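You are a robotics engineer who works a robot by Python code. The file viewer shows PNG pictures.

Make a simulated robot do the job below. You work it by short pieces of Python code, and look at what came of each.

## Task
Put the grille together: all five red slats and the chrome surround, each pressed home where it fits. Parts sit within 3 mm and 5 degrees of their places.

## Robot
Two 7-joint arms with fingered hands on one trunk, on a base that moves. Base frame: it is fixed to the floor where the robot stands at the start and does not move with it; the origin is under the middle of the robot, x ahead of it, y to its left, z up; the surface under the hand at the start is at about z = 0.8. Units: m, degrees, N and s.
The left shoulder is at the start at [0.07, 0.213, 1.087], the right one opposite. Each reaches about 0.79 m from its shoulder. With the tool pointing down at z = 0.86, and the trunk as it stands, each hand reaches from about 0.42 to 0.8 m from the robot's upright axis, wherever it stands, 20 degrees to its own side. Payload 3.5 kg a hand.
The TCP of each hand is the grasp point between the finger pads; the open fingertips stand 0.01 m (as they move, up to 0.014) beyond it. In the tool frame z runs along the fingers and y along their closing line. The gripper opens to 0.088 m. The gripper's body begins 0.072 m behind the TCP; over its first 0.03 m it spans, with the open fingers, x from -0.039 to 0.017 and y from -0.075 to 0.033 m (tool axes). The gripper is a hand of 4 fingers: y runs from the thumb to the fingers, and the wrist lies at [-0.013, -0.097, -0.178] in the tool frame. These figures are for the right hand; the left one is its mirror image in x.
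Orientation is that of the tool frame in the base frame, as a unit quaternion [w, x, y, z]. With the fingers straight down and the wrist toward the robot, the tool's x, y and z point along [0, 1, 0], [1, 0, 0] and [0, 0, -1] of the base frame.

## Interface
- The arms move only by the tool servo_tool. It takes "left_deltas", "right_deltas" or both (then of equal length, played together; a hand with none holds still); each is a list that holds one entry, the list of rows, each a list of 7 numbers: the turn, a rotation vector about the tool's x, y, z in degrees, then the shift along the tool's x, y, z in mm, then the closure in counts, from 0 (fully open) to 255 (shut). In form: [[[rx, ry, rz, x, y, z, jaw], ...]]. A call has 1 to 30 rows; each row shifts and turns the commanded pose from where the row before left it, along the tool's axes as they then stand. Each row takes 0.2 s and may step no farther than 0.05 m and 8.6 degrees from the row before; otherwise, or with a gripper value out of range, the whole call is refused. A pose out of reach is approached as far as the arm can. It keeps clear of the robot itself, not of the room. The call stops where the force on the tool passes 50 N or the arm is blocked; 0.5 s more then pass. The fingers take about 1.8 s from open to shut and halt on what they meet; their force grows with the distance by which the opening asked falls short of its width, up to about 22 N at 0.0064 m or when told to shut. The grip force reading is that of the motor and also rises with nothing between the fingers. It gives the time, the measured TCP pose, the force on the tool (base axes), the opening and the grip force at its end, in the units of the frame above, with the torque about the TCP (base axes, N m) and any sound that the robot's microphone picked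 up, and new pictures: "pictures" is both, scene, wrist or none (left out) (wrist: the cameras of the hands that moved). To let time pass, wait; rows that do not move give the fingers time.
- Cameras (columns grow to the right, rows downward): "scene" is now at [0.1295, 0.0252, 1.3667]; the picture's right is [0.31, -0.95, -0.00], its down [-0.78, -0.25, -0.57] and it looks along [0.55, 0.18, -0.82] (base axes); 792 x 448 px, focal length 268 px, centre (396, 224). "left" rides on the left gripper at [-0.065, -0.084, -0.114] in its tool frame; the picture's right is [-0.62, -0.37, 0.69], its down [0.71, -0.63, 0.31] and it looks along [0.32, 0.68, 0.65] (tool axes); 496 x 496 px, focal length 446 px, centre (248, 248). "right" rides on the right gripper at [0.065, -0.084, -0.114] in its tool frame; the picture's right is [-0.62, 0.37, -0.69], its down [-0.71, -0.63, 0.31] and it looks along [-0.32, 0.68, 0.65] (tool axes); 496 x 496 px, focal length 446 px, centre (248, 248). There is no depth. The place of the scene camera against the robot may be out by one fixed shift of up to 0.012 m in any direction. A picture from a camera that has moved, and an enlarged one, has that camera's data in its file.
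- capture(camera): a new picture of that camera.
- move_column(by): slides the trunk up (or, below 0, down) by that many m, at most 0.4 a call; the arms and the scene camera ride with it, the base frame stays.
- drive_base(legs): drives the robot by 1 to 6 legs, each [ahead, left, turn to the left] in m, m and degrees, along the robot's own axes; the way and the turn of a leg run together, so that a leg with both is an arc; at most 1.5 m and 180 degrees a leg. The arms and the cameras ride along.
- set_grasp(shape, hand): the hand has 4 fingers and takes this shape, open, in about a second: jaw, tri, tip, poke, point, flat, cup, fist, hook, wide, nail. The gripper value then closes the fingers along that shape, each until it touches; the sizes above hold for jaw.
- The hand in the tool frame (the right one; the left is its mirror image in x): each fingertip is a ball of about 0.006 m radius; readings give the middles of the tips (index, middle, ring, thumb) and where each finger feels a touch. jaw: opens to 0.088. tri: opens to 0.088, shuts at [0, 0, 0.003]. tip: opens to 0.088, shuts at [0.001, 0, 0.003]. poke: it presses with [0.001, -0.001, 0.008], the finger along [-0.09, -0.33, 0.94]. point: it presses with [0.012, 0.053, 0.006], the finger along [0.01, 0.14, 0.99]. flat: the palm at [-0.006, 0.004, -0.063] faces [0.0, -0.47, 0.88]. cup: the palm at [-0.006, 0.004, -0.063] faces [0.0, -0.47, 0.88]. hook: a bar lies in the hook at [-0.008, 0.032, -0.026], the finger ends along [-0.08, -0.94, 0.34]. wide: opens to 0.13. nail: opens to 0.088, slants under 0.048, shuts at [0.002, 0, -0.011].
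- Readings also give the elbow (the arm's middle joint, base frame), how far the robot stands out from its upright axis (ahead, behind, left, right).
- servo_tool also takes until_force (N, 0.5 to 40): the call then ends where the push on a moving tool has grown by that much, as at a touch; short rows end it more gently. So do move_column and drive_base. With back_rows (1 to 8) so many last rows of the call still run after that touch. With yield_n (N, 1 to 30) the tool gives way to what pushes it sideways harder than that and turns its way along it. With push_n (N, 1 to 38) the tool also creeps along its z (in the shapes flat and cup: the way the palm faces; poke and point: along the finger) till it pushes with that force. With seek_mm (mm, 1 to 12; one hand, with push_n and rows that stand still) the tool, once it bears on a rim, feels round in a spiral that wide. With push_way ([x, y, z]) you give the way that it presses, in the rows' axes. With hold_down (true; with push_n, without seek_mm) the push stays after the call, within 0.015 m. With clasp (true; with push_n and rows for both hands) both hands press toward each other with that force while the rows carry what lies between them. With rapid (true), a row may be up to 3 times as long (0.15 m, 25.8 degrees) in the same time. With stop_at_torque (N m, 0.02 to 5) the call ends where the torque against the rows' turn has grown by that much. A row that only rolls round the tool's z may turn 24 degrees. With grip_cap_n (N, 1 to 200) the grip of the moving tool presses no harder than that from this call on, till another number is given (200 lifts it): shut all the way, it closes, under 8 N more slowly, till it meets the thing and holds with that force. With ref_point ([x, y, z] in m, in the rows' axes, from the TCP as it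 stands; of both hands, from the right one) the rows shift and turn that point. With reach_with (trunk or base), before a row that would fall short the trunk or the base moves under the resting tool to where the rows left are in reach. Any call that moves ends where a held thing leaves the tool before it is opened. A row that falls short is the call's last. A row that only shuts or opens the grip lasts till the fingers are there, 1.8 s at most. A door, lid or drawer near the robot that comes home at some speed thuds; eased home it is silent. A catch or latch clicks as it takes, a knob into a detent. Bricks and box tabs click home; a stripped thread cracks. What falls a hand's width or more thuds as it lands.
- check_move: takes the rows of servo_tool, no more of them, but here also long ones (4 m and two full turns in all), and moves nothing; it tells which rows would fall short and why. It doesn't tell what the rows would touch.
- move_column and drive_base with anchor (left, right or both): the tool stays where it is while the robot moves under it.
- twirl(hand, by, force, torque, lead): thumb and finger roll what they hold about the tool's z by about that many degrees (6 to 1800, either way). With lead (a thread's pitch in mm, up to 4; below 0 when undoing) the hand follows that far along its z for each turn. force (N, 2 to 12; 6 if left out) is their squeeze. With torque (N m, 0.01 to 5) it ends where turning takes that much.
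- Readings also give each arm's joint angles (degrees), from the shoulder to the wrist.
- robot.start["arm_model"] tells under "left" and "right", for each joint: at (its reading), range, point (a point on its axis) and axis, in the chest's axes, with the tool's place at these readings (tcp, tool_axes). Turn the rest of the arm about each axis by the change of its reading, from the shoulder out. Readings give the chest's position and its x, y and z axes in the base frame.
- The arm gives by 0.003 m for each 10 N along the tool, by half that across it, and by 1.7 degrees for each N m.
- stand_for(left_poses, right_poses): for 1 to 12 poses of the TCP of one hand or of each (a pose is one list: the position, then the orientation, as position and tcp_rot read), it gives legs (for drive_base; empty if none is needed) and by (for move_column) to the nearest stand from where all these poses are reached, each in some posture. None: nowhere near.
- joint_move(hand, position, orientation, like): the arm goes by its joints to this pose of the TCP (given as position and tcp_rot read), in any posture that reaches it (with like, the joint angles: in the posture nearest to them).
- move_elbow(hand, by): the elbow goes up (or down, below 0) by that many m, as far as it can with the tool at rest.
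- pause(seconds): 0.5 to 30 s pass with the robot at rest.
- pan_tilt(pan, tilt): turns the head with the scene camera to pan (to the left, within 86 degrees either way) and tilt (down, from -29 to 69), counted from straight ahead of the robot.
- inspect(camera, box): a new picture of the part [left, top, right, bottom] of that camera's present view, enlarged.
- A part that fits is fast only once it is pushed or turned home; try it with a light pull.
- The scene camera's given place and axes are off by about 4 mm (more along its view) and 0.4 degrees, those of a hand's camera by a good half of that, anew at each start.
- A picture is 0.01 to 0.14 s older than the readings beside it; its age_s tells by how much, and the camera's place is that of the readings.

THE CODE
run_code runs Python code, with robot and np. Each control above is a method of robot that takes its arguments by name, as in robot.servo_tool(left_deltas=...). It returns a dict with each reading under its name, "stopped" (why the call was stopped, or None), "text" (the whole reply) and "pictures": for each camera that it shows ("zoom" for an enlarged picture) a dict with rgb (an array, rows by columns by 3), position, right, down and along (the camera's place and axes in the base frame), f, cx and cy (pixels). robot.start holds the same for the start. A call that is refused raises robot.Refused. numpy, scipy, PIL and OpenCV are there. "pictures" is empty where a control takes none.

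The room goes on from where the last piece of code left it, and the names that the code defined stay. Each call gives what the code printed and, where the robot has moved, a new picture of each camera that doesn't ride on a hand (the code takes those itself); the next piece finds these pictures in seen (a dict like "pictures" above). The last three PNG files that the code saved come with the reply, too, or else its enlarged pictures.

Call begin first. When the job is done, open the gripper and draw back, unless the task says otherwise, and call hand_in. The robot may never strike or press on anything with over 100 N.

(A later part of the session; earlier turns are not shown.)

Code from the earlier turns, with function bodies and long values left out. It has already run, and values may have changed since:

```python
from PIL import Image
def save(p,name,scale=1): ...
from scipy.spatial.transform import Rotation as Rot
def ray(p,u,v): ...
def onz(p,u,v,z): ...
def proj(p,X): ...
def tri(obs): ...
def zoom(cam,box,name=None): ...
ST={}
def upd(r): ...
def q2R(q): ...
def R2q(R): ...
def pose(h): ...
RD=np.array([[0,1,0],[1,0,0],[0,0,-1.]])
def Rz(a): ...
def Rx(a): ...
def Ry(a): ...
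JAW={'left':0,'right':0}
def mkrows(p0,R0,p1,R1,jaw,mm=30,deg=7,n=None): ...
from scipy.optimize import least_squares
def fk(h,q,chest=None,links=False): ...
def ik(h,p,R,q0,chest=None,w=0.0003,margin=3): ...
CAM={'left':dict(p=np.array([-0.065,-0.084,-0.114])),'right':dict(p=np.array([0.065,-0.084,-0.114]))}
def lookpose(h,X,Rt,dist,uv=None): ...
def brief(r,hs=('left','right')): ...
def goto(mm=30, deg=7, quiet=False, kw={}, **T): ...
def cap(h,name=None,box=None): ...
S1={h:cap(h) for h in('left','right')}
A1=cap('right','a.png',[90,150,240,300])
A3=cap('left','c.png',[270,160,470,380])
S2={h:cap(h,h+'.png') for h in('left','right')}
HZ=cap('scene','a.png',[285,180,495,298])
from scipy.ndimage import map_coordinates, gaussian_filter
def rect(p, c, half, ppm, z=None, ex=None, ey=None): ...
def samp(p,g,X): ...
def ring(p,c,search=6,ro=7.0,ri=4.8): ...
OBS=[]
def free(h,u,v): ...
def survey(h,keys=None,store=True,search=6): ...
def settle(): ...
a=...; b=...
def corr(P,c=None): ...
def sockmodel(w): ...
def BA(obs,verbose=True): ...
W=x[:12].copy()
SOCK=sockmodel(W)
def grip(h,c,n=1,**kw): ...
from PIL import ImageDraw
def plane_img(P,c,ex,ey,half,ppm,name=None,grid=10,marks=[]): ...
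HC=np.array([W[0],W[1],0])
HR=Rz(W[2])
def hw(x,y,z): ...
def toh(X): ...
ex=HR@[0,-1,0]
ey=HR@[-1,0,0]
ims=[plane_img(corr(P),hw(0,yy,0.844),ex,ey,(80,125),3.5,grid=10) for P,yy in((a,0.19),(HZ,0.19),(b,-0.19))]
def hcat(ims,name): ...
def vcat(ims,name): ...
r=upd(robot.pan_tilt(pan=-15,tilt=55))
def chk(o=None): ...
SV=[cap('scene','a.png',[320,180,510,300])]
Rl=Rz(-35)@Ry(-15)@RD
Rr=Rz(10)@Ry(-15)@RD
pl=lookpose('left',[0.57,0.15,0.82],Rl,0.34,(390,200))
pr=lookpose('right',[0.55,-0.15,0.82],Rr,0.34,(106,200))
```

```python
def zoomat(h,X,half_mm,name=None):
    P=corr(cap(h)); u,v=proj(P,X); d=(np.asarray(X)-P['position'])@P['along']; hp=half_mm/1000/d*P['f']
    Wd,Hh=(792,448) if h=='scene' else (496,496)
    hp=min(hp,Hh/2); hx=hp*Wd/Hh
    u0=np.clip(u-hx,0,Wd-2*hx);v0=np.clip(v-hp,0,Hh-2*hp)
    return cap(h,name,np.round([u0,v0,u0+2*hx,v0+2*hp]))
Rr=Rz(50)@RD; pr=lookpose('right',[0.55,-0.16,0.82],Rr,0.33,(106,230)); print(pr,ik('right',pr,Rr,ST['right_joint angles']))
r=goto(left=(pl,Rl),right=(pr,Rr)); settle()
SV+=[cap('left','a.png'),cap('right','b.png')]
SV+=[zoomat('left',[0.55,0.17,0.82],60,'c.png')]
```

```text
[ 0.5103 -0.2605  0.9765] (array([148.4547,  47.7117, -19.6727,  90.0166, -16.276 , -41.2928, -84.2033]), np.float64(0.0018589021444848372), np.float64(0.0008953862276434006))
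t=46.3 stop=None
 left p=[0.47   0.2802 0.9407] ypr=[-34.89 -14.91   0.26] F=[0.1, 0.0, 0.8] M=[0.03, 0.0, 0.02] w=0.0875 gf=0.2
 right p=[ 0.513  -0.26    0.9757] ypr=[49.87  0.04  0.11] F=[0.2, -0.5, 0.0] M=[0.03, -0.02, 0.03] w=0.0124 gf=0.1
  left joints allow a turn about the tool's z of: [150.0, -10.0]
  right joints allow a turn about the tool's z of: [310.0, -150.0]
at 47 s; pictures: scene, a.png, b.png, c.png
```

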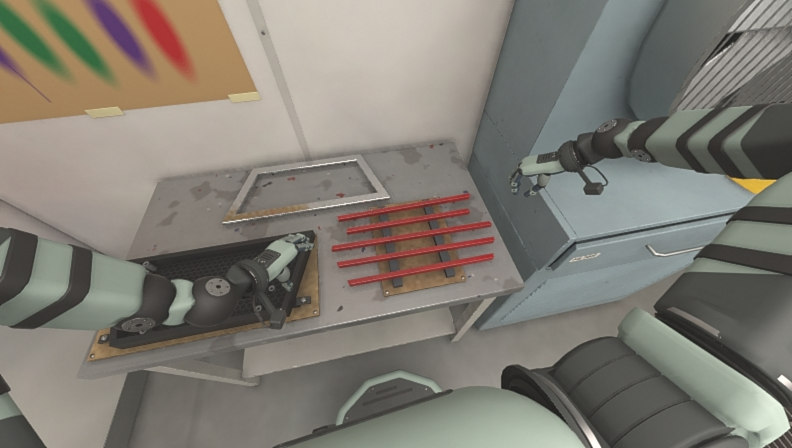

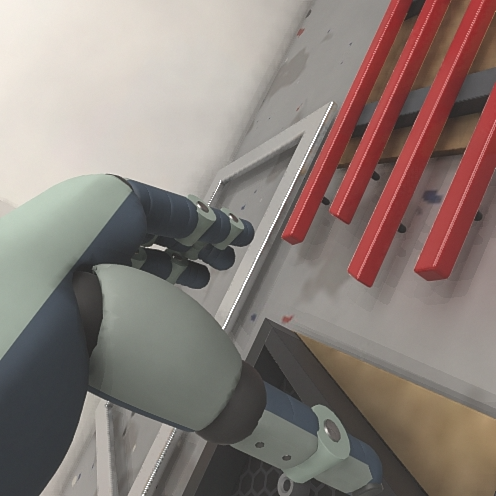

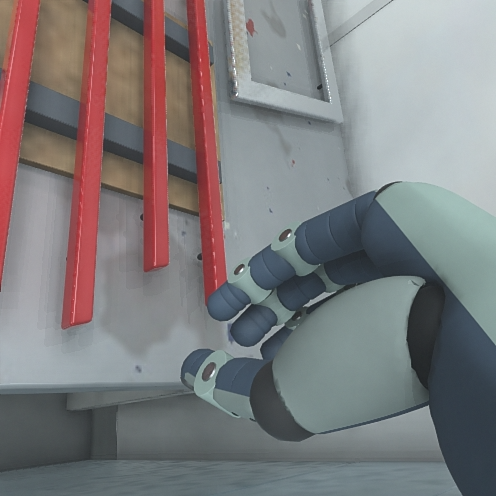

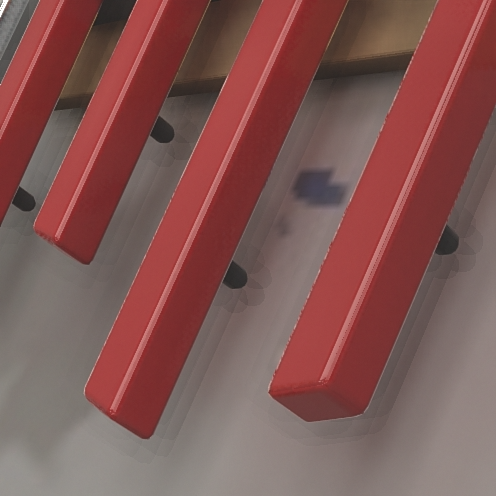

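```python
r=goto(right=(np.array([0.48,-0.10,1.03]),RD)); settle()
SV+=[cap('right'),cap('scene',None,[320,180,420,300]),cap('scene',None,[420,180,510,290])]
from scipy.spatial import ConvexHull
_s=np.array([[np.cos(a)*np.cos(b),np.sin(a)*np.cos(b),np.sin(b)] for a in np.linspace(0,2*np.pi,12,endpoint=False) for b in np.radians([-90,-60,-30,0,30,60,90])])
def slat_pts(Lm,w,hh,bev,r):
    # slat frame: x across (wide side +x), y along, z up, origin in the middle of the underside
    c=np.array([[sx*(w/2-r),sy*(Lm/2-r*1.05+bev*sx*(w/2-r)),z] for sx in(1,-1) for sy in(1,-1) for z in(r,hh-r)])
    return (c[:,None,:]+r*_s[None]).reshape(-1,3)
def redness(P):
    a=np.asarray(P['rgb']).astype(float); return gaussian_filter((a[...,0]-np.maximum(a[...,1],a[...,2]))/(a.sum(2)/3+25),0.6)
def hull2(P,X):
    Rc=np.stack([P['right'],P['down'],P['along']],1); C=(X-P['position'])@Rc
    if C[:,2].min()<0.02:
        # clip against the near plane
        A=C[C[:,2]>=0.02];B=C[C[:,2]<0.02]
        if len(A)==0: return None
        n=len(C)//8; pairs=[(i*n+k,(i^2)*n+k) for i in range(8) for k in range(n)]
        ex=[C[i]+(C[j]-C[i])*(0.02-C[i,2])/(C[j,2]-C[i,2]) for i,j in pairs if C[i,2]>=0.02>C[j,2]]
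        C=np.vstack([A]+ex)
    uv=np.c_[P['cx']+P['f']*C[:,0]/C[:,2],P['cy']+P['f']*C[:,1]/C[:,2]]
    return ConvexHull(uv),uv
def edges(P,X,rng_mm,step=4):
    if 'red' not in P: P['red']=redness(P)
    hh=hull2(P,X)
    if hh is None: return np.zeros((0,2)),1
    H,uv=hh; V=uv[H.vertices]; V=np.vstack([V,V[:1]]); sl=np.r_[0,np.cumsum(np.linalg.norm(np.diff(V,axis=0),axis=1))]
    t=np.arange(0,sl[-1],step); Pn=np.c_[np.interp(t,sl,V[:,0]),np.interp(t,sl,V[:,1])]
    Hh,Wd=P['red'].shape
    Pn=Pn[(Pn[:,0]>5)&(Pn[:,0]<Wd-5)&(Pn[:,1]>5)&(Pn[:,1]<Hh-5)]
    if len(Pn)==0: return np.zeros((0,2)),1
    N=H.equations[(Pn@H.equations[:,:2].T+H.equations[:,2]).argmax(1),:2]
    ppm=P['f']/max(0.15,np.median((X-P['position'])@P['along']))/1000
    rg=max(3,rng_mm*ppm); s=np.arange(-rg,rg+0.01,0.25)
    S=Pn[:,None,:]+N[:,None,:]*s[None,:,None]-0.5
    v=map_coordinates(P['red'],[S[...,1],S[...,0]],order=1,mode='nearest'); out=[]
    for i in range(len(Pn)):
        top=v[i].max()
        if top<0.45: continue
        k=np.where((v[i][:-1]>0.33)&(v[i][1:]<=0.33))[0]
        if len(k)==0: continue
        k=k[np.argmin(abs(s[k]))]
        if v[i][k:k+12].min()>0.22: continue
        out.append(Pn[i]+N[i]*(s[k]+0.25*(v[i][k]-0.33)/(v[i][k]-v[i][k+1])))
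    return np.array(out).reshape(-1,2),ppm
def sdist(P,X,E):
    H,uv=hull2(P,X); return (E@H.equations[:,:2].T+H.equations[:,2]).max(1)
def overlay(P,Xs,pts=[],name=None):
    I=Image.fromarray(np.asarray(P['rgb']).astype(np.uint8)); d=ImageDraw.Draw(I)
    for X in Xs:
        hh=hull2(P,X)
        if hh is None: continue
        H,uv=hh; V=np.clip(uv[H.vertices]-0.5,-20000,20000); d.line([tuple(v) for v in np.vstack([V,V[:1]])],fill=(0,255,0))
    for X,rr in pts:
        dd=(X-P['position'])@P['along']
        if dd<0.02: continue
        u,v=proj(P,X)-0.5; q=rr*P['f']/dd; d.ellipse([u-q,v-q,u+q,v+q],outline=(0,255,255))
    if name: I.save(name)
    return I
SVc=[corr(P) for P in SV]
P=SVc[0]
for (a_,b_) in [((108,140),(600,55)),((144,185),(599,112)),((88,250),(680,158)),((108,311),(692,216)),((148,379),(690,278))]:
    A=onz(P,*a_,0.834);B=onz(P,*b_,0.834);print((A+B)/2,np.linalg.norm(A-B),np.degrees(np.arctan2(*(A-B)[[0,1]]*[-1,1])))
print(tri([(SVc[0],88,250),(SVc[3],98,404)]),tri([(SVc[0],108,311),(SVc[3],298,388)]))
print(np.percentile(redness(P),[50,80,90,95,99]))
```

```text
t=49.6 stop=None
 right p=[ 0.478  -0.0975  1.0309] ypr=[ 0.16 -0.08 -0.08] F=[-0.7, 0.8, 0.4] M=[0.0, 0.02, 0.0] w=0.0124 gf=0.0
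  right joints allow a turn about the tool's z of: [230.0, -200.0]
[ 0.6526 -0.008   0.834 ] 0.40833882776376834 -2.523582860385649
[ 0.6004 -0.0058  0.834 ] 0.3629327353070098 -3.785289860314582
[ 0.5486 -0.0029  0.834 ] 0.4539993964692221 -4.513264641446816
[0.4971 0.0009 0.834 ] 0.43138140870776404 -4.449846466721593
[0.4449 0.0039 0.834 ] 0.38656673506828976 -3.45889175627722
(array([0.5626, 0.2226, 0.84  ]), [np.float64(0.1), np.float64(0.1)]) (array([0.5095, 0.2149, 0.8408]), [np.float64(0.7), np.float64(0.7)])
[0.05   0.2404 0.7682 0.8172 0.9295]
at 50 s; pictures: scene, 193_zoom.png, 194_zoom.png
```

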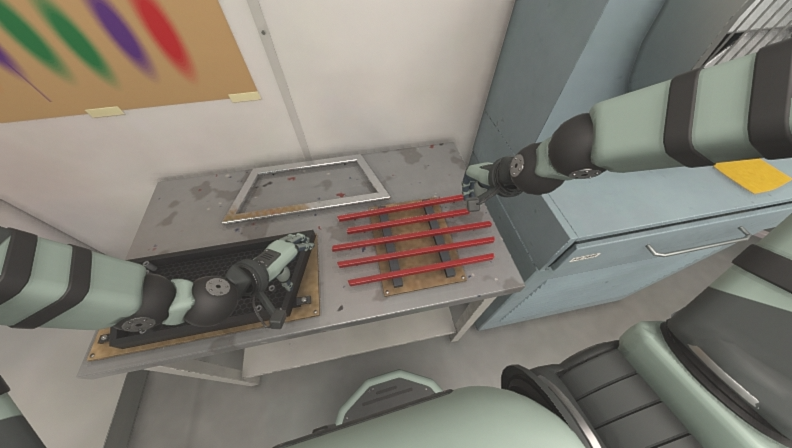

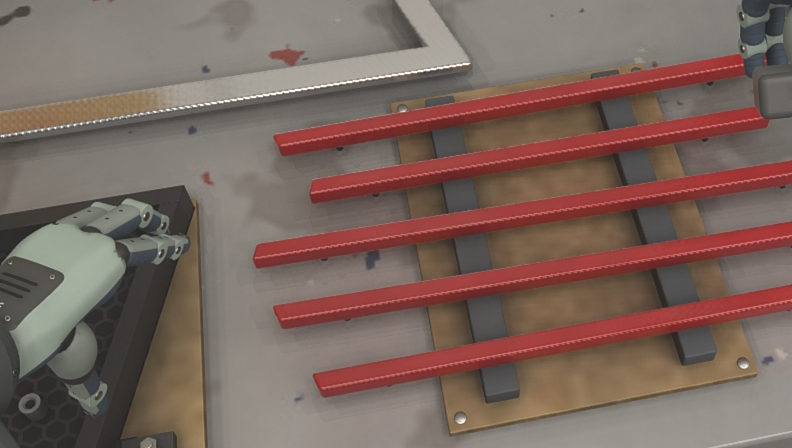

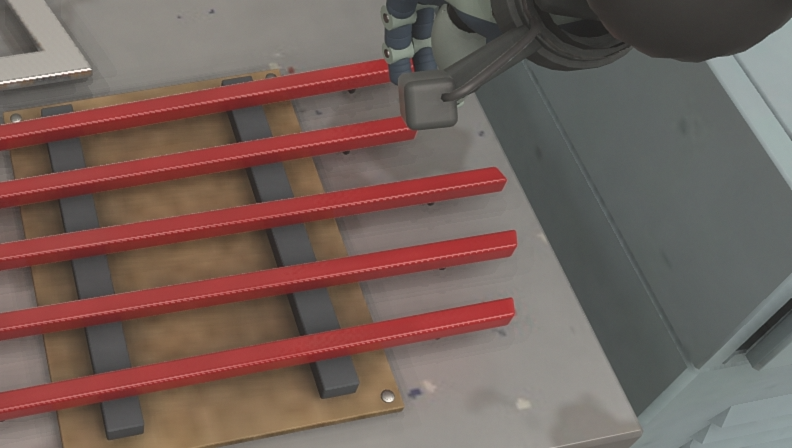

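```python
def rackX(x,i):
    zb,w,hh,bev,r=x[:5]; cx,cy,yaw,Lm=x[5+4*i:9+4*i]
    return slat_pts(Lm,w,hh,bev,r)@Rz(yaw).T+[cx,cy,zb]
xs=np.r_[0.826,0.012,0.014,0.314,0.0015, 0.650,-0.008,-2.5,0.402, 0.598,-0.006,176.2,0.357, 0.547,-0.003,175.5,0.448, 0.495,0.001,-4.4,0.425, 0.443,0.004,-3.5,0.380]
views=SVc+[corr(S1['left']),corr(S1['right'])]
off=np.zeros((len(views),3))
def shifted(P,o):
    Q=dict(P);Q['position']=P['position']+o/1000;return Q
for rng in(6,3,1.5,1.2):
    for P in views:
        if 'red' not in P: P['red']=redness(P)
    E=[[edges(shifted(P,off[j]),rackX(xs,i),rng,step=6) for i in range(5)] for j,P in enumerate(views)]
    def f(z):
        x=z[:25];o=z[25:].reshape(-1,3);res=[]
        Xs=[rackX(x,i) for i in range(5)]
        for j,P in enumerate(views):
            for i in range(5):
                e,ppm=E[j][i]
                if len(e): res.append(sdist(shifted(P,o[j]),Xs[i],e)/ppm/0.4)
        res.append(o.ravel()/0.25)
        return np.concatenate(res)
    s=least_squares(f,np.r_[xs,off.ravel()],x_scale=np.r_[1e-3,1e-3,1e-3,.1,1e-3,np.tile([1e-3,1e-3,.3,1e-3],5),np.ones(off.size)],loss='soft_l1',max_nfev=8,diff_step=None)
    xs=s.x[:25];off=s.x[25:].reshape(-1,3); print(xs[:5],np.median(abs(s.fun))*0.4)
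print(xs[5:].reshape(5,4));print(off)
overlay(shifted(views[3],off[3]),[rackX(xs,i) for i in range(5)],name='a.png');overlay(shifted(views[0],off[0]),[rackX(xs,i) for i in range(5)],name='b.png')
```

```text
[0.8242 0.0132 0.014  0.317  0.0003] 0.4056657776511622
[0.825  0.0131 0.0142 0.3068 0.0004] 0.1816699314937012
[0.8248 0.0139 0.0155 0.35   0.0022] 0.17571508967182983
[0.8248 0.014  0.0157 0.3701 0.0024] 0.17732520211743205
[[  0.6476  -0.0076  -2.4304   0.406 ]
 [  0.5959  -0.0044 176.5912   0.3615]
 [  0.544   -0.0013 175.5913   0.4513]
 [  0.4922   0.0018  -4.4375   0.4289]
 [  0.4403   0.0047  -3.441    0.3839]]
[[ 0.0719 -0.4362 -0.0133]
 [-0.7439  0.1448 -1.2828]
 [ 0.1321 -0.2183  0.7349]
 [-0.8075  0.0499 -1.1723]
 [ 0.894   0.4126  0.1639]
 [-0.0119 -0.3709 -0.136 ]
 [-0.0335 -0.4893 -0.0517]
 [ 0.5743  0.8482  0.0562]
 [-0.1605  0.2698  1.1906]]
at 50 s; pictures: a.png, b.png
```

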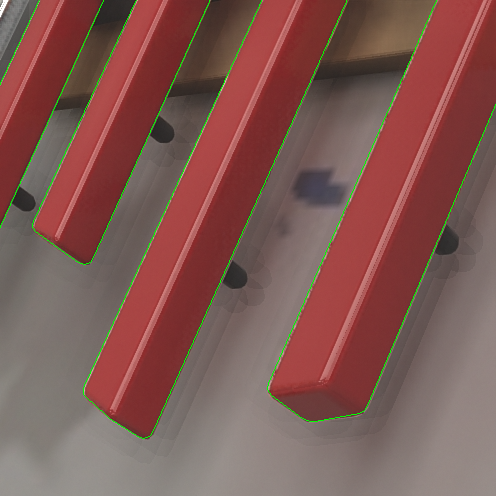

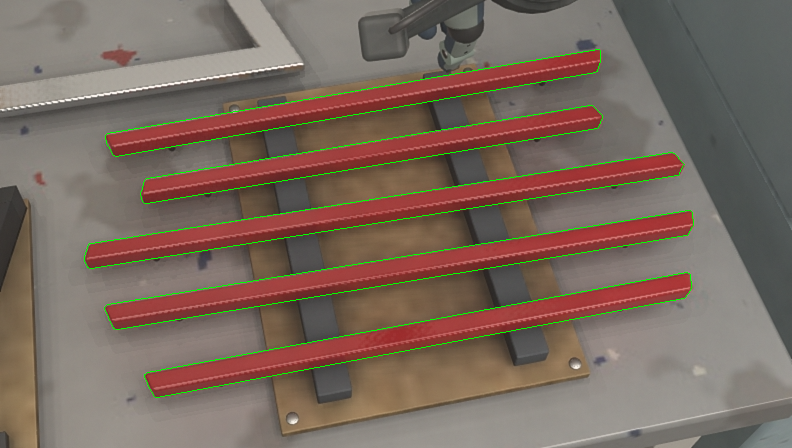

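```python
def inslat(P,u,v,i):
    cx,cy,yaw,Lm=xs[5+4*i:9+4*i]; Rm=Rz(yaw); o,d=ray(P,u,v); o=Rm.T@(o-[cx,cy,xs[0]]); d=Rm.T@d
    return (o-d*o[0]/d[0])*1000
Pv=shifted(views[3],off[3])
for i,uv in enumerate([(27,202),(163,132),(235,276),(445,240)]): print(i,inslat(Pv,*uv,i))
Pv=shifted(views[0],off[0])
for i,(a_,b_) in enumerate([((172,147),(542,82)),((208,193),(537,138)),((157,257),(614,184))]): print(i,inslat(Pv,*a_,i),inslat(Pv,*b_,i))
for i,uv in enumerate([(264,147),(81,190)]): print(i,inslat(shifted(corr(A1),off[8]),*uv,i))
for i,uv in enumerate([(195,51),(312,86),(290,274)]): print(i,inslat(shifted(corr(A3),off[7]),*uv,i))
```

```text
0 [  0.     155.7532  -8.8655]
1 [   0.     -133.4977   -8.2008]
2 [   0.     -178.3191   -8.4311]
3 [  0.     166.9311  -8.806 ]
0 [ -0.     155.9408  -7.2237] [   0.     -155.4296   -7.5099]
1 [   0.     -133.3688   -7.4529] [  0.     133.2135  -7.8228]
2 [   0.     -178.0011   -7.3961] [  0.     177.5169  -6.7093]
0 [   0.     -155.6425   -8.2832]
1 [  0.     133.2799  -8.7249]
0 [  0.     155.9017  -7.8682]
1 [   0.     -133.1148   -8.3716]
2 [   0.     -178.0318   -8.4812]
at 50 s; pictures: none, as the robot has not moved
```

```python
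SW,SH,SB,SR=0.014,0.0157,0.33,0.002
RACK={row:xs[5+4*i:9+4*i].copy() for i,row in enumerate([2,0,4,3,1])}; ZB=xs[0]
def err(h,p,Rt):
    p0,R0=pose(h); return (np.asarray(p)-p0)*1000,np.degrees(Rot.from_matrix(Rt@R0.T).as_rotvec())
def fine(h,p,Rt,mm=30,deg=7,tol=0.6,n=4,kw={}):
    for i in range(n):
        r=goto(mm=mm,deg=deg,quiet=True,kw=kw,**{h:(np.asarray(p,float),Rt)})
        if r['stopped']: return r
        r=settle(); e,a=err(h,p,Rt)
        if np.linalg.norm(e)<tol and np.linalg.norm(a)<0.2: break
    print(h,'at',pose(h)[0],'err',np.round(e,1),np.round(a,2),'it',i,'F',r.get(h+'_mean force'))
    return r
def chkmove(h,p,Rt):
    return robot.check_move(**{h+'_deltas':[mkrows(*pose(h),np.asarray(p,float),Rt,JAW[h],mm=50,deg=8.5)[:30]]})['text']
cx,cy,yaw,Lm=RACK[1]; Rg=Rz(yaw)@RD; pg=np.array([cx,cy,ZB+SH-0.0035])+Rg[:,0]*0.004
print(pg,chkmove('right',pg,Rg))
goto(left=(np.array([0.50,0.36,1.02]),Rz(-35)@RD))
grip('right',168)
fine('right',pg+[0,0,0.03],Rg)
print(ST['right_joint angles'])
Q=cap('right','a.png'); Q=zoomat('scene',pg,50,'b.png')
```

```text
[0.4406 0.0087 0.837 ] every row is in reach
right fingertips at the last pose, as now bent (base frame): [[0.452, 0.012, 0.835], [0.451, -0.002, 0.835], [0.451, -0.016, 0.838], [0.427, 0.008, 0.836]]
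t=51.7 stop=None
 left p=[0.4989 0.3588 1.0204] ypr=[-35.33   0.05  -0.1 ] F=[-0.3, 0.0, 0.0] M=[-0.04, -0.04, 0.03] w=0.0878 gf=0.1
  left joints allow a turn about the tool's z of: [170.0, -70.0]
right 168 w 0.0288 gf 0.1 [[0.0047, 0.0216, 0.0025], [-0.0092, 0.0214, 0.0027], [-0.024, 0.0205, 0.0003], [-0.0002, -0.0198, 0.002]] {}
right at [0.4407 0.0092 0.8654] err [-0.1 -0.5  1.6] [ 0.48 -0.18  0.12] it 3 F [0.14, -0.15, 0.17]
[124.7, -1.9, 18.1, 136.3, 29.9, 44.6, 26.0]
at 59 s; pictures: scene, a.png, b.png
```

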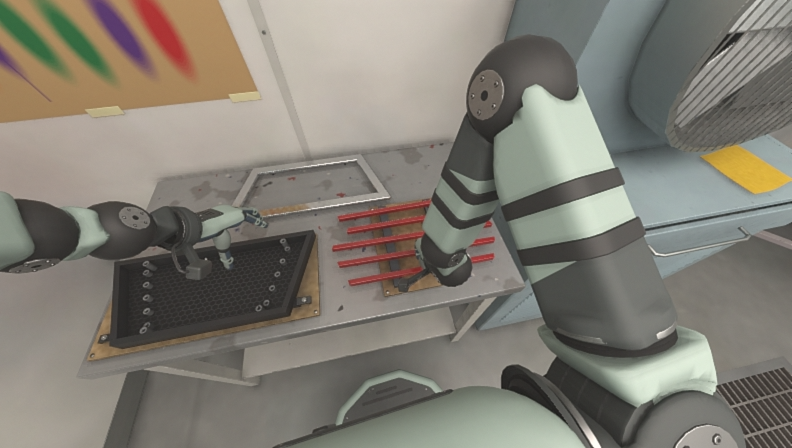

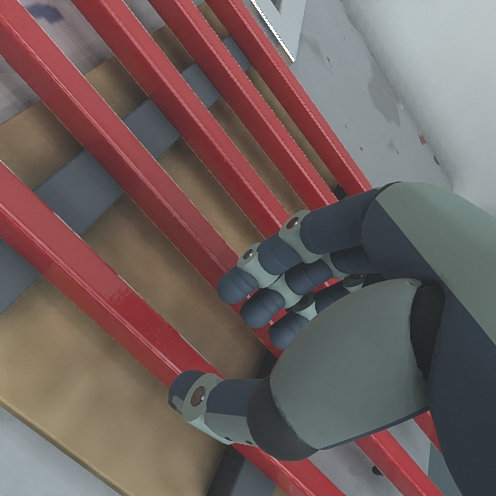

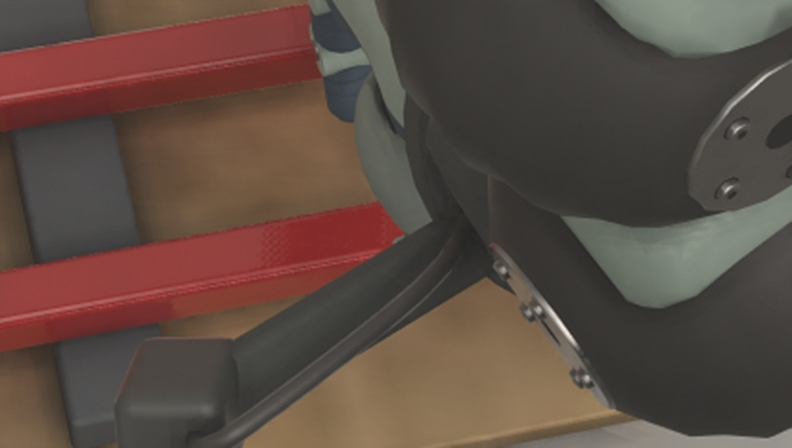

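```python
def camtool(h):
    P=cap(h); Rc=np.stack([P['right'],P['down'],P['along']],1); U,_,Vt=np.linalg.svd(Rc@CAM[h]['R'].T); Rt=U@Vt
    return P['position']-Rt@CAM[h]['p'],Rt
def show(h,p,Rt):
    e,a=err(h,p,Rt); pc,Rc=camtool(h)
    print(np.round(e,1),np.round(a,2),'cam',np.round((p-pc)*1000,1),np.round(np.degrees(Rot.from_matrix(Rt@Rc.T).as_rotvec()),2),ST[h+'_joint angles'],ST['chest position'])
ph=pg+[0,0,0.03]
for i in range(3): settle(); show('right',ph,Rg)
for i in range(2):
    upd(robot.servo_tool(right_deltas=[[[0,0,0,0,0,0,168]]*2])); show('right',ph,Rg)
for i in range(4):
    upd(robot.servo_tool(right_deltas=[[[0,0,0,0,0,-1,168]]])); show('right',ph,Rg); settle(); show('right',ph,Rg)
```

```text
[-0.1 -0.5  1.6] [ 0.48 -0.18  0.12] cam [0.1 0.1 0.8] [ 0.48 -0.32  0.21] [124.7, -1.9, 18.1, 136.3, 29.9, 44.6, 26.0] [0.0449, 0.1683, 1.186]
[-0.1 -0.5  1.6] [ 0.48 -0.18  0.12] cam [0.1 0.1 0.8] [ 0.49 -0.31  0.2 ] [124.7, -1.9, 18.1, 136.3, 29.9, 44.6, 26.0] [0.0449, 0.1682, 1.186]
[-0.1 -0.5  1.6] [ 0.48 -0.18  0.05] cam [0.2 0.1 0.8] [ 0.49 -0.31  0.2 ] [124.7, -1.9, 18.1, 136.3, 29.9, 44.6, 26.0] [0.0449, 0.1682, 1.186]
[-0.1 -0.5  1.6] [ 0.48 -0.18  0.05] cam [0.1 0.1 0.8] [ 0.49 -0.31  0.2 ] [124.7, -1.9, 18.1, 136.3, 29.9, 44.6, 26.0] [0.0449, 0.1682, 1.186]
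[-0.1 -0.5  1.6] [ 0.49 -0.01  0.29] cam [0.1 0.1 0.8] [ 0.49 -0.31  0.2 ] [124.7, -1.9, 18.1, 136.3, 29.9, 44.6, 26.0] [0.0449, 0.1682, 1.186]
[-0.2 -1.   1.1] [ 0.49 -0.01  0.29] cam [-0.  -0.3  0.3] [ 0.48 -0.31  0.2 ] [124.8, -1.9, 18.2, 136.3, 30.0, 44.5, 26.1] [0.0449, 0.1682, 1.186]
[-0.2 -1.   1.1] [ 0.24 -0.09  0.05] cam [-0.3  0.2 -1.1] [ 0.3  -0.34  0.07] [124.8, -2.0, 18.2, 136.3, 30.0, 44.5, 26.1] [0.0449, 0.1682, 1.186]
[-0.6 -0.2 -1.5] [ 0.24 -0.09  0.05] cam [-0.9 -0.8 -1. ] [ 0.44 -0.23  0.19] [125.0, -2.0, 18.3, 136.4, 30.0, 44.3, 26.2] [0.0449, 0.1683, 1.186]
[-0.5 -0.1 -1.5] [ 0.24 -0.09  0.05] cam [-0.8 -0.7 -0.9] [ 0.43 -0.24  0.2 ] [125.0, -1.9, 18.3, 136.5, 30.0, 44.3, 26.1] [0.0449, 0.1682, 1.186]
[-0.3 -0.9 -2.6] [ 0.24 -0.09  0.05] cam [-1.2 -0.9 -3.5] [ 0.5  -0.22  0.2 ] [125.4, -2.0, 18.4, 136.6, 30.1, 44.1, 26.3] [0.0449, 0.1683, 1.186]
[-0.3 -0.9 -2.6] [ 0.24 -0.09  0.05] cam [-1.2 -0.9 -3.4] [ 0.49 -0.24  0.2 ] [125.4, -2.0, 18.4, 136.6, 30.1, 44.0, 26.3] [0.0449, 0.1682, 1.186]
[-0.2 -0.2 -2.9] [ 0.32 -0.17  0.21] cam [-0.8  0.4 -3.8] [ 0.37 -0.35  0.28] [125.5, -1.7, 18.3, 136.5, 29.8, 43.9, 25.8] [0.0449, 0.1683, 1.186]
[-0.2 -0.2 -2.9] [ 0.32 -0.17  0.21] cam [-1.   0.4 -3.8] [ 0.38 -0.34  0.28] [125.5, -1.7, 18.3, 136.5, 29.8, 43.9, 25.8] [0.0449, 0.1683, 1.186]
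at 66 s; pictures: scene
```

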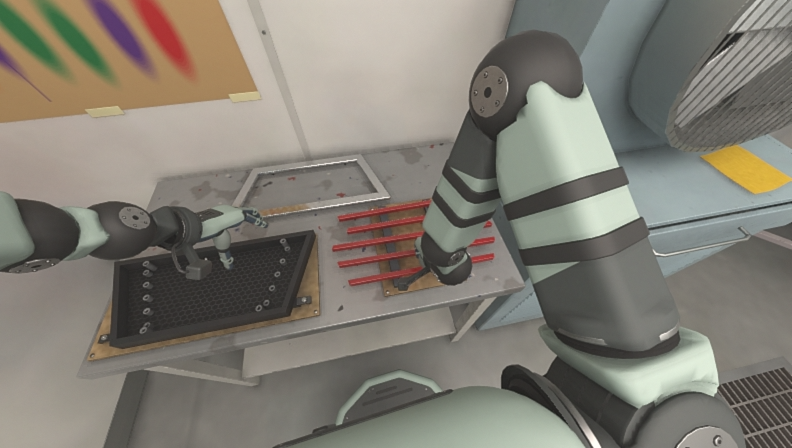

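```python
EST={h:pose(h) for h in('left','right')}
def blend(h,g=0.3):
    p,Rt=EST[h]; p1,R1=pose(h); p2,R2=camtool(h)
    dp=(p1+p2)/2-p; dr=(Rot.from_matrix(R1@Rt.T).as_rotvec()+Rot.from_matrix(R2@Rt.T).as_rotvec())/2
    if np.linalg.norm(dp)>0.003 or np.linalg.norm(dr)>0.015: g=1
    EST[h]=(p+g*dp,Rot.from_rotvec(g*dr).as_matrix()@Rt); return dp*1000,np.degrees(dr)
def sync(*hs):
    for h in hs or('left','right'): blend(h,1)
def ypr(Rt): return np.round(Rot.from_matrix(Rt@RD.T).as_euler('ZYX',degrees=True),2)
BASEKEYS=set(robot.start.keys())
def extra(r): return {k:v for k,v in r.items() if k not in BASEKEYS and 'joints allow' not in k}
def mv(mm=30,deg=7,kw={},g=0.3,quiet=False,**T):
    n=max(len(mkrows(*EST[h],np.asarray(p1,float),R1,0,mm,deg)) for h,(p1,R1) in T.items())
    rows={h:mkrows(*EST[h],np.asarray(p1,float),R1,JAW[h],n=n) for h,(p1,R1) in T.items()}
    ex={}
    for i in range(0,n,30):
        r=upd(robot.servo_tool(**{h+'_deltas':[rw[i:i+30]] for h,rw in rows.items()},**kw)); ex.update(extra(r))
        if r['stopped']: break
    r2=settle()
    for h,(p1,R1) in T.items():
        EST[h]=(np.asarray(p1,float),R1); dp,dr=blend(h,1 if r['stopped'] else g)
        if not quiet or r['stopped'] or np.linalg.norm(dp)>3: print(h,'p',EST[h][0],'ypr',ypr(EST[h][1]),'dev',np.round(dp,1),np.round(dr,2),'F',r2.get(h+'_mean force'),'M',ST[h+'_moment'],'w',ST[h+'_grip_width'])
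    if r['stopped'] or ex: print('  stop:',r['stopped'],ex)
    return r
sync()
mv(right=(pg+[0,0,0.012],Rg),mm=10)
mv(right=(pg,Rg),mm=5,kw=dict(until_force=4))
Q=cap('right','a.png'); overlay(corr(Q),[rackX(xs,i) for i in range(5)],name='a.png')
```

```text
right p [0.4409 0.0087 0.8489] ypr [-3.33  0.06  0.01] dev [ 1.2 -0.1 -0.4] [0.05 0.2  0.37] F [0.2, 0.12, -0.14] M [0.0, 0.01, 0.02] w 0.0291
right p [0.4407 0.0087 0.837 ] ypr [-3.35  0.05  0.03] dev [ 0.3  0.1 -0. ] [0.11 0.14 0.3 ] F [-0.24, -0.19, -0.31] M [-0.03, -0.03, 0.02] w 0.0291
at 69 s; pictures: scene, a.png
```

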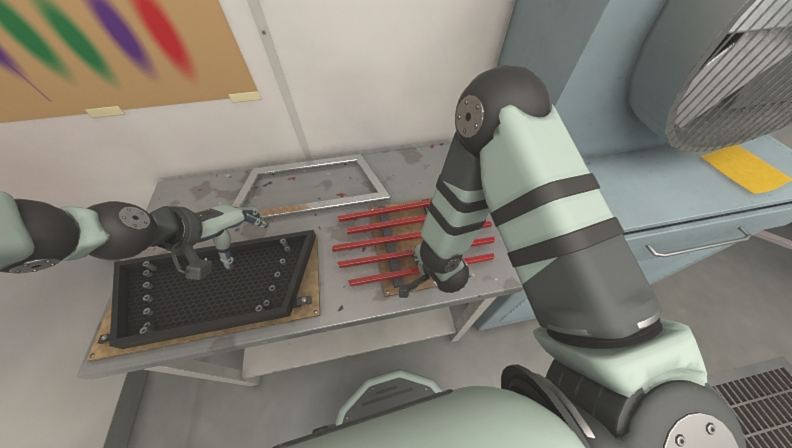

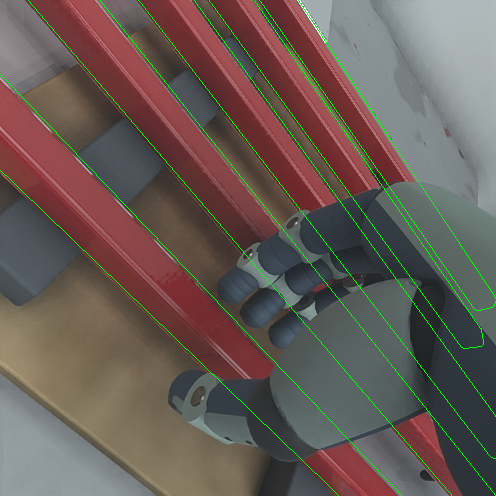

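```python
r=grip('right',255); print(extra(r)); r=settle(); print(extra(r),ST['right_moment'],ST['right_grip_width'],ST['right_fingertips'])
Q=cap('right'); overlay(corr(Q),[rackX(xs,4)],name='a.png')
mv(right=(pg+[0,0,0.03],Rg),mm=6)
print(ST['right_grip_width'],ST['right_fingertips'])
Q=cap('right','b.png'); Q=cap('scene','c.png',[320,200,510,310])
```

```text
right 255 w 0.0072 gf 22.0 [[0.0053, 0.0092, 0.0043], [-0.0086, 0.0077, 0.0033], [-0.0232, 0.0074, 0.0004], [0.0009, -0.0123, 0.0025]] {'right_touch': [[0.0052, 0.0059, 0.0033], [-0.0091, 0.0047, 0.0018], [-0.0222, 0.0031, 0.0003], [0.0011, -0.009, 0.0026]]}
{'left_mean force': [-0.01, 0.04, 0.07], 'right_mean force': [0.4, -0.2, 0.26], 'right_touch': [[0.0052, 0.0059, 0.0033], [-0.0091, 0.0047, 0.0018], [-0.0222, 0.0031, 0.0003], [0.0011, -0.009, 0.0026]]}
{'left_mean force': [0.09, -0.4, 0.03], 'right_mean force': [0.13, -0.25, 0.66], 'right_touch': [[0.0055, 0.0055, 0.0026], [-0.0086, 0.0034, 0.0037], [-0.0226, 0.0035, -0.0004], [0.0009, -0.0093, 0.0023]]} [0.0, -0.03, 0.02] 0.0064 [[0.0053, 0.0092, 0.0043], [-0.0086, 0.0077, 0.0033], [-0.0232, 0.0074, 0.0004], [0.0009, -0.0123, 0.0025]]
right p [0.4402 0.009  0.8671] ypr [-3.42 -0.01  0.01] dev [-1.2  1.1  0.2] [ 0.04 -0.03  0.06] F [0.13, 0.06, -0.42] M [-0.04, -0.02, -0.04] w 0.0064
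  stop: None {'right_touch': [[0.0057, 0.0069, 0.0034], [-0.0086, 0.0036, 0.0038], [-0.0233, 0.003, -0.0009], [0.0003, -0.0096, 0.0023]]}
0.0064 [[0.0053, 0.0092, 0.0043], [-0.0086, 0.0077, 0.0033], [-0.0232, 0.0074, 0.0004], [0.0009, -0.0123, 0.0025]]
at 73 s; pictures: scene, a.png, b.png, c.png
```

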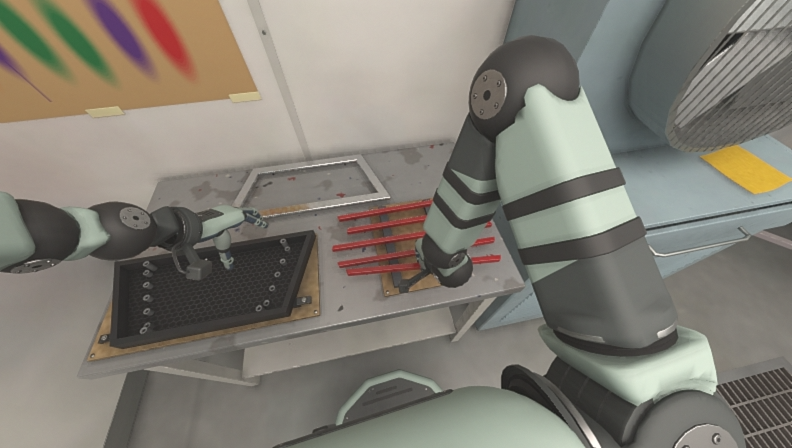

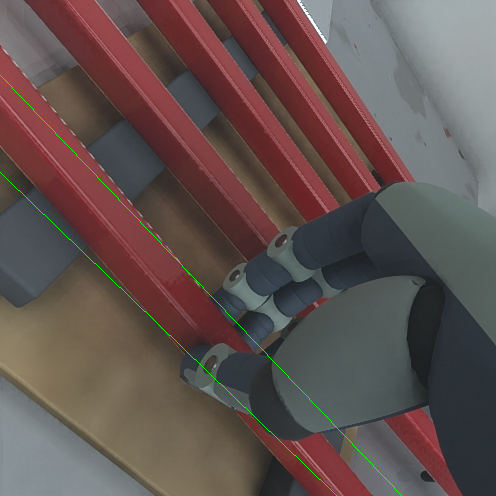

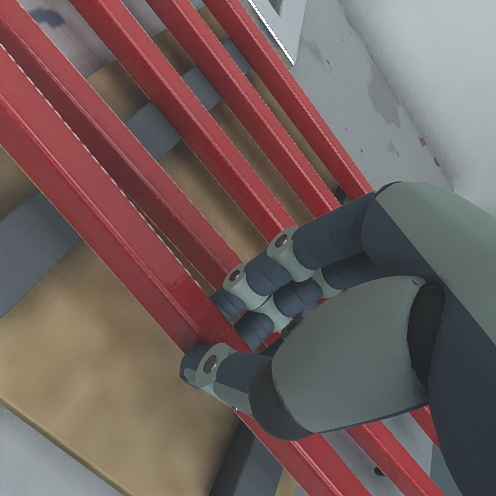

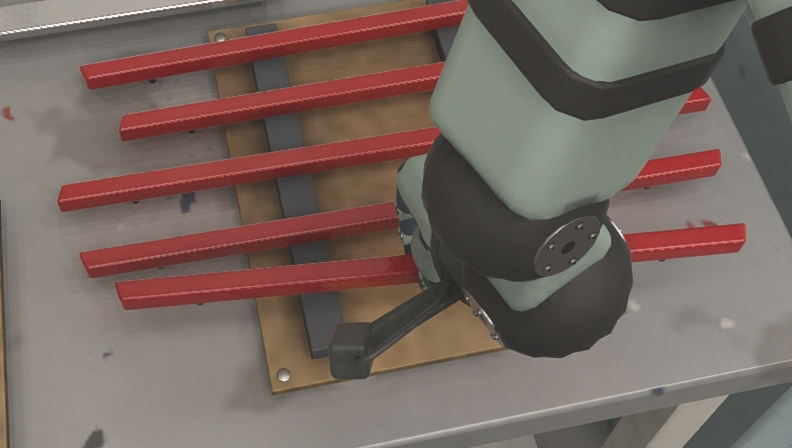

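```python
def extra(r): return {k:v for k,v in r.items() if k not in BASEKEYS and 'joints allow' not in k and 'touch' not in k and 'mean force' not in k}
mv(right=(np.array([0.52,0.009,0.95]),Rz(2)@RD),left=(np.array([0.50,0.42,1.02]),Rz(-20)@RD),mm=20)
def drive_to(x,y):
    bx,by,bh=ST['robot x, y, heading']; d=Rz(-bh)@np.array([x-bx,y-by,0])
    r=upd(robot.drive_base(legs=[[float(d[0]),float(d[1]),float(-bh) if abs(bh)>0.5 else 0.0]])); settle(); sync()
    print('base',ST['robot x, y, heading'],r['stopped'],extra(r),EST['left'][0],EST['right'][0])
drive_to(0.04,0.55)
upd(robot.pan_tilt(pan=0,tilt=58)); settle()
Q=cap('scene','a.png',[270,150,530,297]); Q=cap('left','b.png')
```

```text
right p [0.52   0.0093 0.9504] ypr [ 2.02 -0.01  0.03] dev [0.  1.1 1.2] [ 0.09 -0.03  0.08] F [-0.11, -0.1, -0.37] M [0.0, 0.0, 0.03] w 0.0064
left p [0.5001 0.42   1.0204] ypr [-20.02   0.04  -0.02] dev [0.3 0.1 1.2] [-0.03  0.15 -0.07] F [-0.04, -0.26, 0.21] M [0.03, -0.02, -0.02] w 0.0878
base [0.0403, 0.5482, 0.9] None {} [0.4967 0.8047 1.0198] [0.5191 0.3959 0.9518]
at 81 s; pictures: scene, a.png, b.png
```

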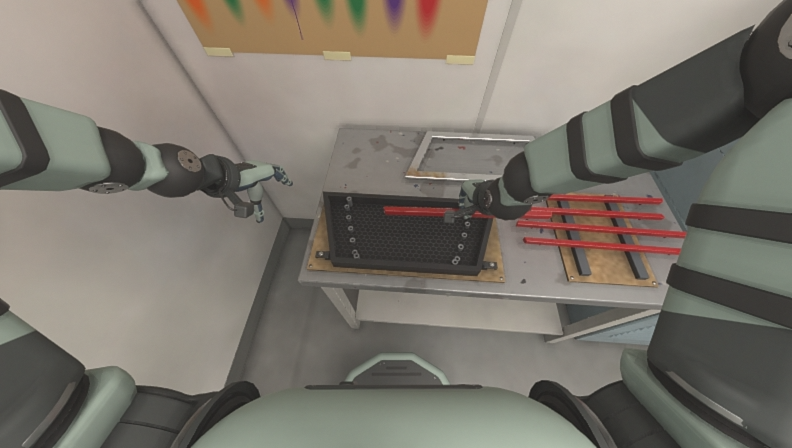

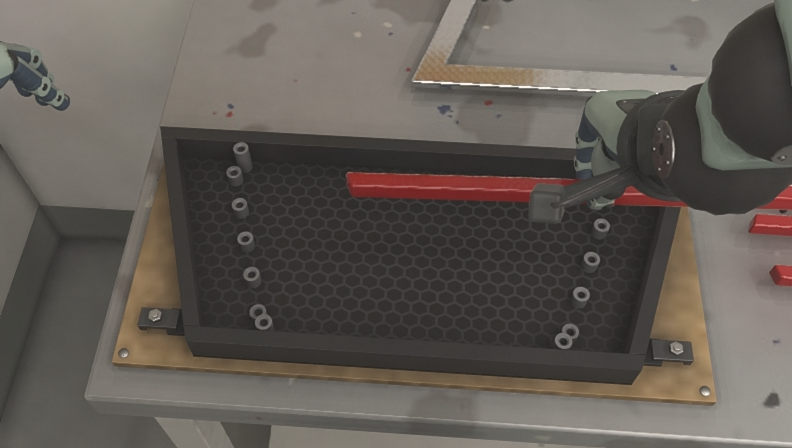

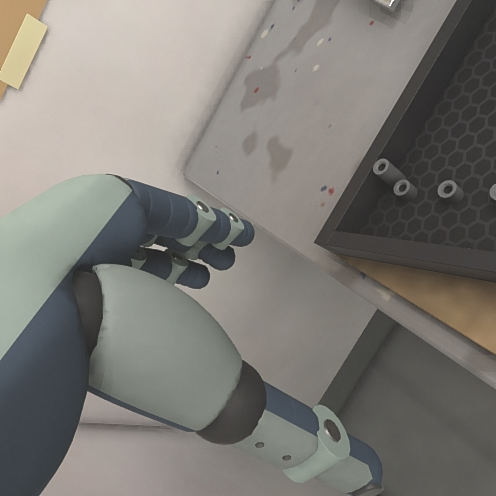

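```python
LEN={row:RACK[row][3] for row in RACK}
PINH={i:W[6]+(i-2)*W[7] for i in range(5)}
def slatX(row,c,Rs): return slat_pts(LEN[row],SW,SH,SB,SR)@Rs.T+c
def pins(row,c,Rs): return [c+Rs@np.array([0,s*PINH[row],-0.0086]) for s in(1,-1)]
def seat(row): return (SOCK['L%d'%row]+SOCK['R%d'%row])/2,Rz(W[2])
# in-hand guess
cx,cy,yaw,Lm=RACK[1]
INH=(Rg.T@(np.array([cx,cy,ZB])-pg)+[0,-0.0015,0],Rg.T@Rz(yaw-5.5))
def tool_for(c,Rs):
    Rt=Rs@INH[1].T; return c-Rt@INH[0],Rt
def slat_now(h='right'):
    p,Rt=EST[h]; return p+Rt@INH[0],Rt@INH[1]
c,Rs=seat(1); pt,Rt=tool_for(c+[0,0,0.04],Rs); print(pt,ypr(Rt),chkmove('right',pt,Rt))
Rl=Rz(-62)@RD; plv=lookpose('left',SOCK['L1']+[0,0,0.01],Rl,0.27,(400,270)); print(plv,chkmove('left',plv,Rl))
mv(right=(pt+[0,0,0.05],Rt),left=(plv+[0,0,0.03],Rl),mm=20)
mv(right=(pt,Rt),left=(plv,Rl),mm=15)
X=slatX(1,*slat_now())
overlay(corr(cap('scene',None,[290,170,510,295])),[X],name='a.png');overlay(corr(cap('left')),[X],name='b.png');overlay(corr(cap('right')),[X],name='c.png')
```

```text
[0.5002 0.5325 0.8799] [2.05 0.   0.  ] every row is in reach
right fingertips at the last pose, as now bent (base frame): [[0.509, 0.538, 0.876], [0.508, 0.524, 0.877], [0.508, 0.51, 0.88], [0.488, 0.532, 0.878]]
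[0.5087 0.7306 0.9549] every row is in reach
left fingertips at the last pose, as now bent (base frame): [[0.527, 0.685, 0.954], [0.54, 0.691, 0.953], [0.552, 0.697, 0.956], [0.485, 0.775, 0.955]]
right p [0.5005 0.5328 0.9296] ypr [ 2.07 -0.03  0.01] dev [ 0.9  0.9 -1.1] [ 0.03 -0.1   0.06] F [0.29, 0.08, -0.49] M [0.0, 0.01, -0.02] w 0.0066
left p [0.5085 0.7303 0.9853] ypr [-61.96   0.03   0.04] dev [-0.8 -0.9  1.1] [ 0.15 -0.09  0.13] F [0.1, -0.02, -0.01] M [-0.07, -0.01, -0.03] w 0.0878
right p [0.5003 0.5324 0.8795] ypr [ 2.07 -0.01  0.01] dev [ 0.3 -0.3 -1.3] [ 0.04 -0.04  0.06] F [0.22, 0.05, -0.34] M [0.01, 0.0, 0.02] w 0.0066
left p [0.5094 0.7305 0.955 ] ypr [-61.97   0.02   0.06] dev [ 2.2 -0.4  0.4] [ 0.14 -0.15  0.11] F [-0.09, -0.18, 0.17] M [-0.02, 0.0, 0.04] w 0.0878
at 86 s; pictures: scene, a.png, b.png, c.png
```

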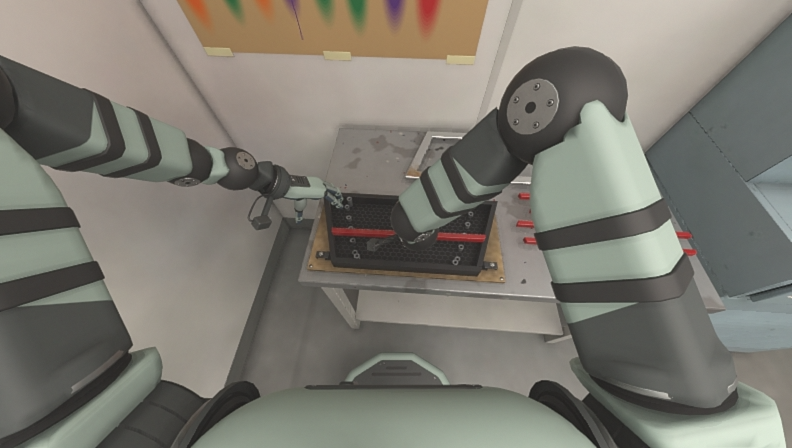

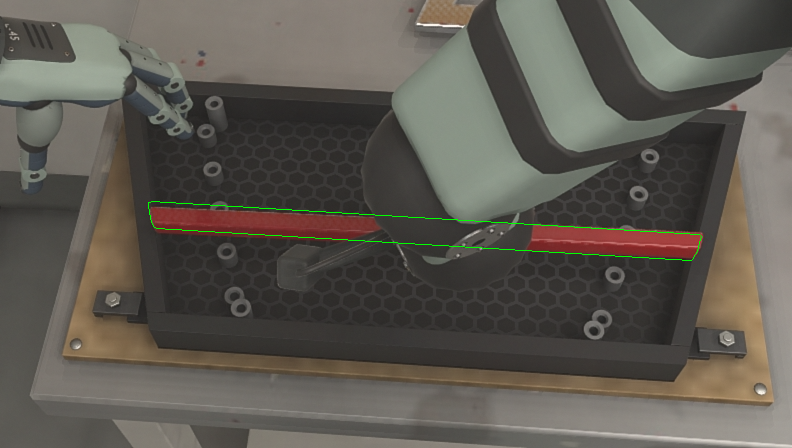

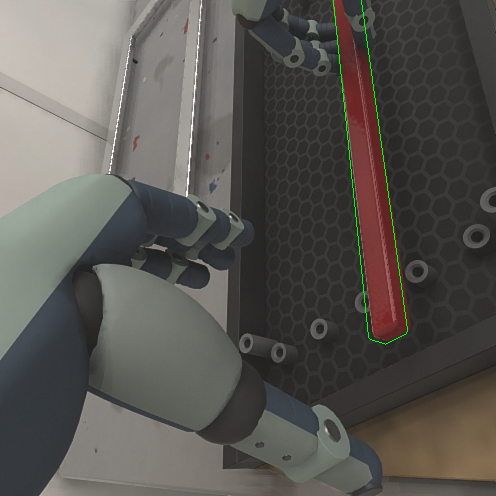

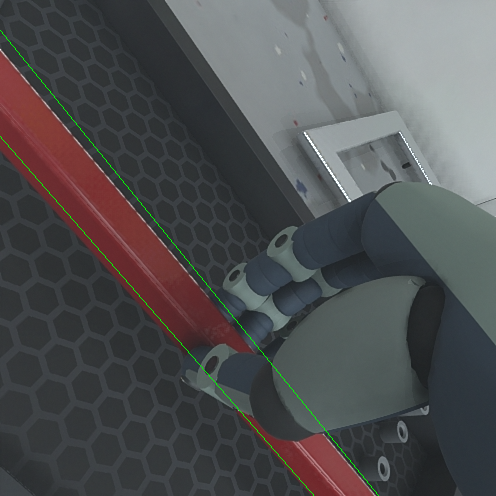

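```python
def rings_in(P,search=4):
    out={}; Hh,Wd=P['rgb'].shape[:2]
    for k,X in SOCK.items():
        d=(X-P['position'])@P['along']
        if d<0.05: continue
        u,v=proj(P,X); m=0.009*P['f']/d
        if not(m<u<Wd-m and m<v<Hh-m): continue
        Y,rad,sc,res=ring(P,X,search=search)
        if sc>0.74 and res<0.14 and abs(rad-7)<0.25 and abs(Y-X).max()<search/1000: out[k]=proj(P,Y)
    return out
def adj(P,drift,c):
    Q=corr(P,c); Rd=Rz(drift[3]); c0=np.array([W[0],W[1],0])
    Q['position']=c0+Rd@(Q['position']-c0)+drift[:3]/1000
    for k in('right','down','along'): Q[k]=Rd@Q[k]
    return Q
DRIFT=np.zeros(4)
def getviews(row,cams=('scene','left','right')):
    c,Rs=slat_now() if row is not None else (None,None); V=[]
    if 'scene' in cams:
        V+=[zoomat('scene',hw(0,0.13,0.84),115),zoomat('scene',hw(0,-0.13,0.84),115)]
    for h in('left','right'):
        if h in cams: V.append(cap(h))
    return [corr(P) for P in V]
def fit_slat(row,V,c0,R0,rngs=(6,2.5,1.2),rollsd=1.5,show=True):
    global DRIFT
    cams=sorted({P['cam'] for P in V}); 
    for P in V: P['red']=redness(P)
    RG=[rings_in(adj(P,DRIFT,np.zeros(6))) for P in V]
    z=np.zeros(10+6*len(cams)); z[6:10]=DRIFT; pts=slat_pts(LEN[row],SW,SH,SB,SR)
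    def unpack(z):
        Rs=R0@Rot.from_rotvec(np.radians(z[3:6])).as_matrix(); c=c0+z[:3]/1000
        return c,Rs,[adj(P,z[6:10],z[10+6*cams.index(P['cam']):][:6]) for P in V]
    for rng in rngs:
        c,Rs,Q=unpack(z); E=[edges(q,pts@Rs.T+c,rng,step=5) for q in Q]
        def f(z):
            c,Rs,Q=unpack(z); X=pts@Rs.T+c; res=[]
            for q,(e,ppm),rg in zip(Q,E,RG):
                if len(e): res.append(sdist(q,X,e)/ppm/0.5)
                for k,uv in rg.items(): res.append((proj(q,SOCK[k])-uv)/q['f']*((SOCK[k]-q['position'])@q['along'])*1000/0.12)
            res+=[z[6:10]/[3,3,0.7,0.3],z[10:]/np.tile([.7,.7,.7,.12,.12,.12],len(cams)),z[:6]/[10,10,10,10,rollsd,10]]
            return np.concatenate(res)
        s=least_squares(f,z,loss='soft_l1',max_nfev=12,diff_step=None); z=s.x
    c,Rs,Q=unpack(z); DRIFT=z[6:10].copy()
    print('rings',[len(g) for g in RG],'edges',[len(e[0]) for e in E],'med',np.round(np.median(abs(s.fun)),2),'drift',np.round(DRIFT,2),'cam',np.round(z[10:],1))
    pe=[HR.T@(p-SOCK[n+str(row)])*1000 for p,n in zip(pins(row,c,Rs),'LR')]
    print('pin ball - socket mouth (housing axes, mm): L',np.round(pe[0],1),'R',np.round(pe[1],1),'slat ypr',np.round(Rot.from_matrix(HR.T@Rs).as_euler('ZYX',degrees=True),2))
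    if show:
        ims=[overlay(q,[pts@Rs.T+c],[(p,0.0028) for p in pins(row,c,Rs)]) for q in Q]
        sc=[i for i,q in zip(ims,Q) if q['cam']=='scene']; hc=[i for i,q in zip(ims,Q) if q['cam']!='scene']
        if sc: hcat(sc,'a.png')
        if hc: hcat(hc,'b.png')
    return c,Rs
def undrift(c,Rs):
    Rd=Rz(DRIFT[3]); c0=np.array([W[0],W[1],0]); return c0+Rd.T@(c-DRIFT[:3]/1000-c0),Rd.T@Rs
def dodrift(c,Rs):
    Rd=Rz(DRIFT[3]); c0=np.array([W[0],W[1],0]); return c0+Rd@(c-c0)+DRIFT[:3]/1000,Rd@Rs
def measure(row,h='right',**k):
    global INH
    V=getviews(row); c,Rs=fit_slat(row,V,*dodrift(*slat_now(h)),**k)
    cb,Rb=undrift(c,Rs); p,Rt=EST[h]; INH=(Rt.T@(cb-p),Rt.T@Rb); print('in hand',np.round(INH[0]*1000,1))
    return c,Rs
import time; t0=time.time(); c,Rs=measure(1); print(time.time()-t0)
```

```text
rings [5, 4, 5, 1] edges [129, 127, 130, 163] med 0.18 drift [-0.73  0.82  0.59  0.07] cam [ 0.3  0.1 -0.3  0.   0.  -0.   1.8 -1.  -2.7 -0.  -0.1 -0.   0.5  0.2  1.4  0.   0.   0.1]
pin ball - socket mouth (housing axes, mm): L [-0.8 -1.6 28.5] R [ 2.6 -1.6 30. ] slat ypr [ 0.7  -2.51 -0.29]
in hand [-6.3 -0.5 14.6]
10.740131616592407
at 86 s; pictures: a.png, b.png
```

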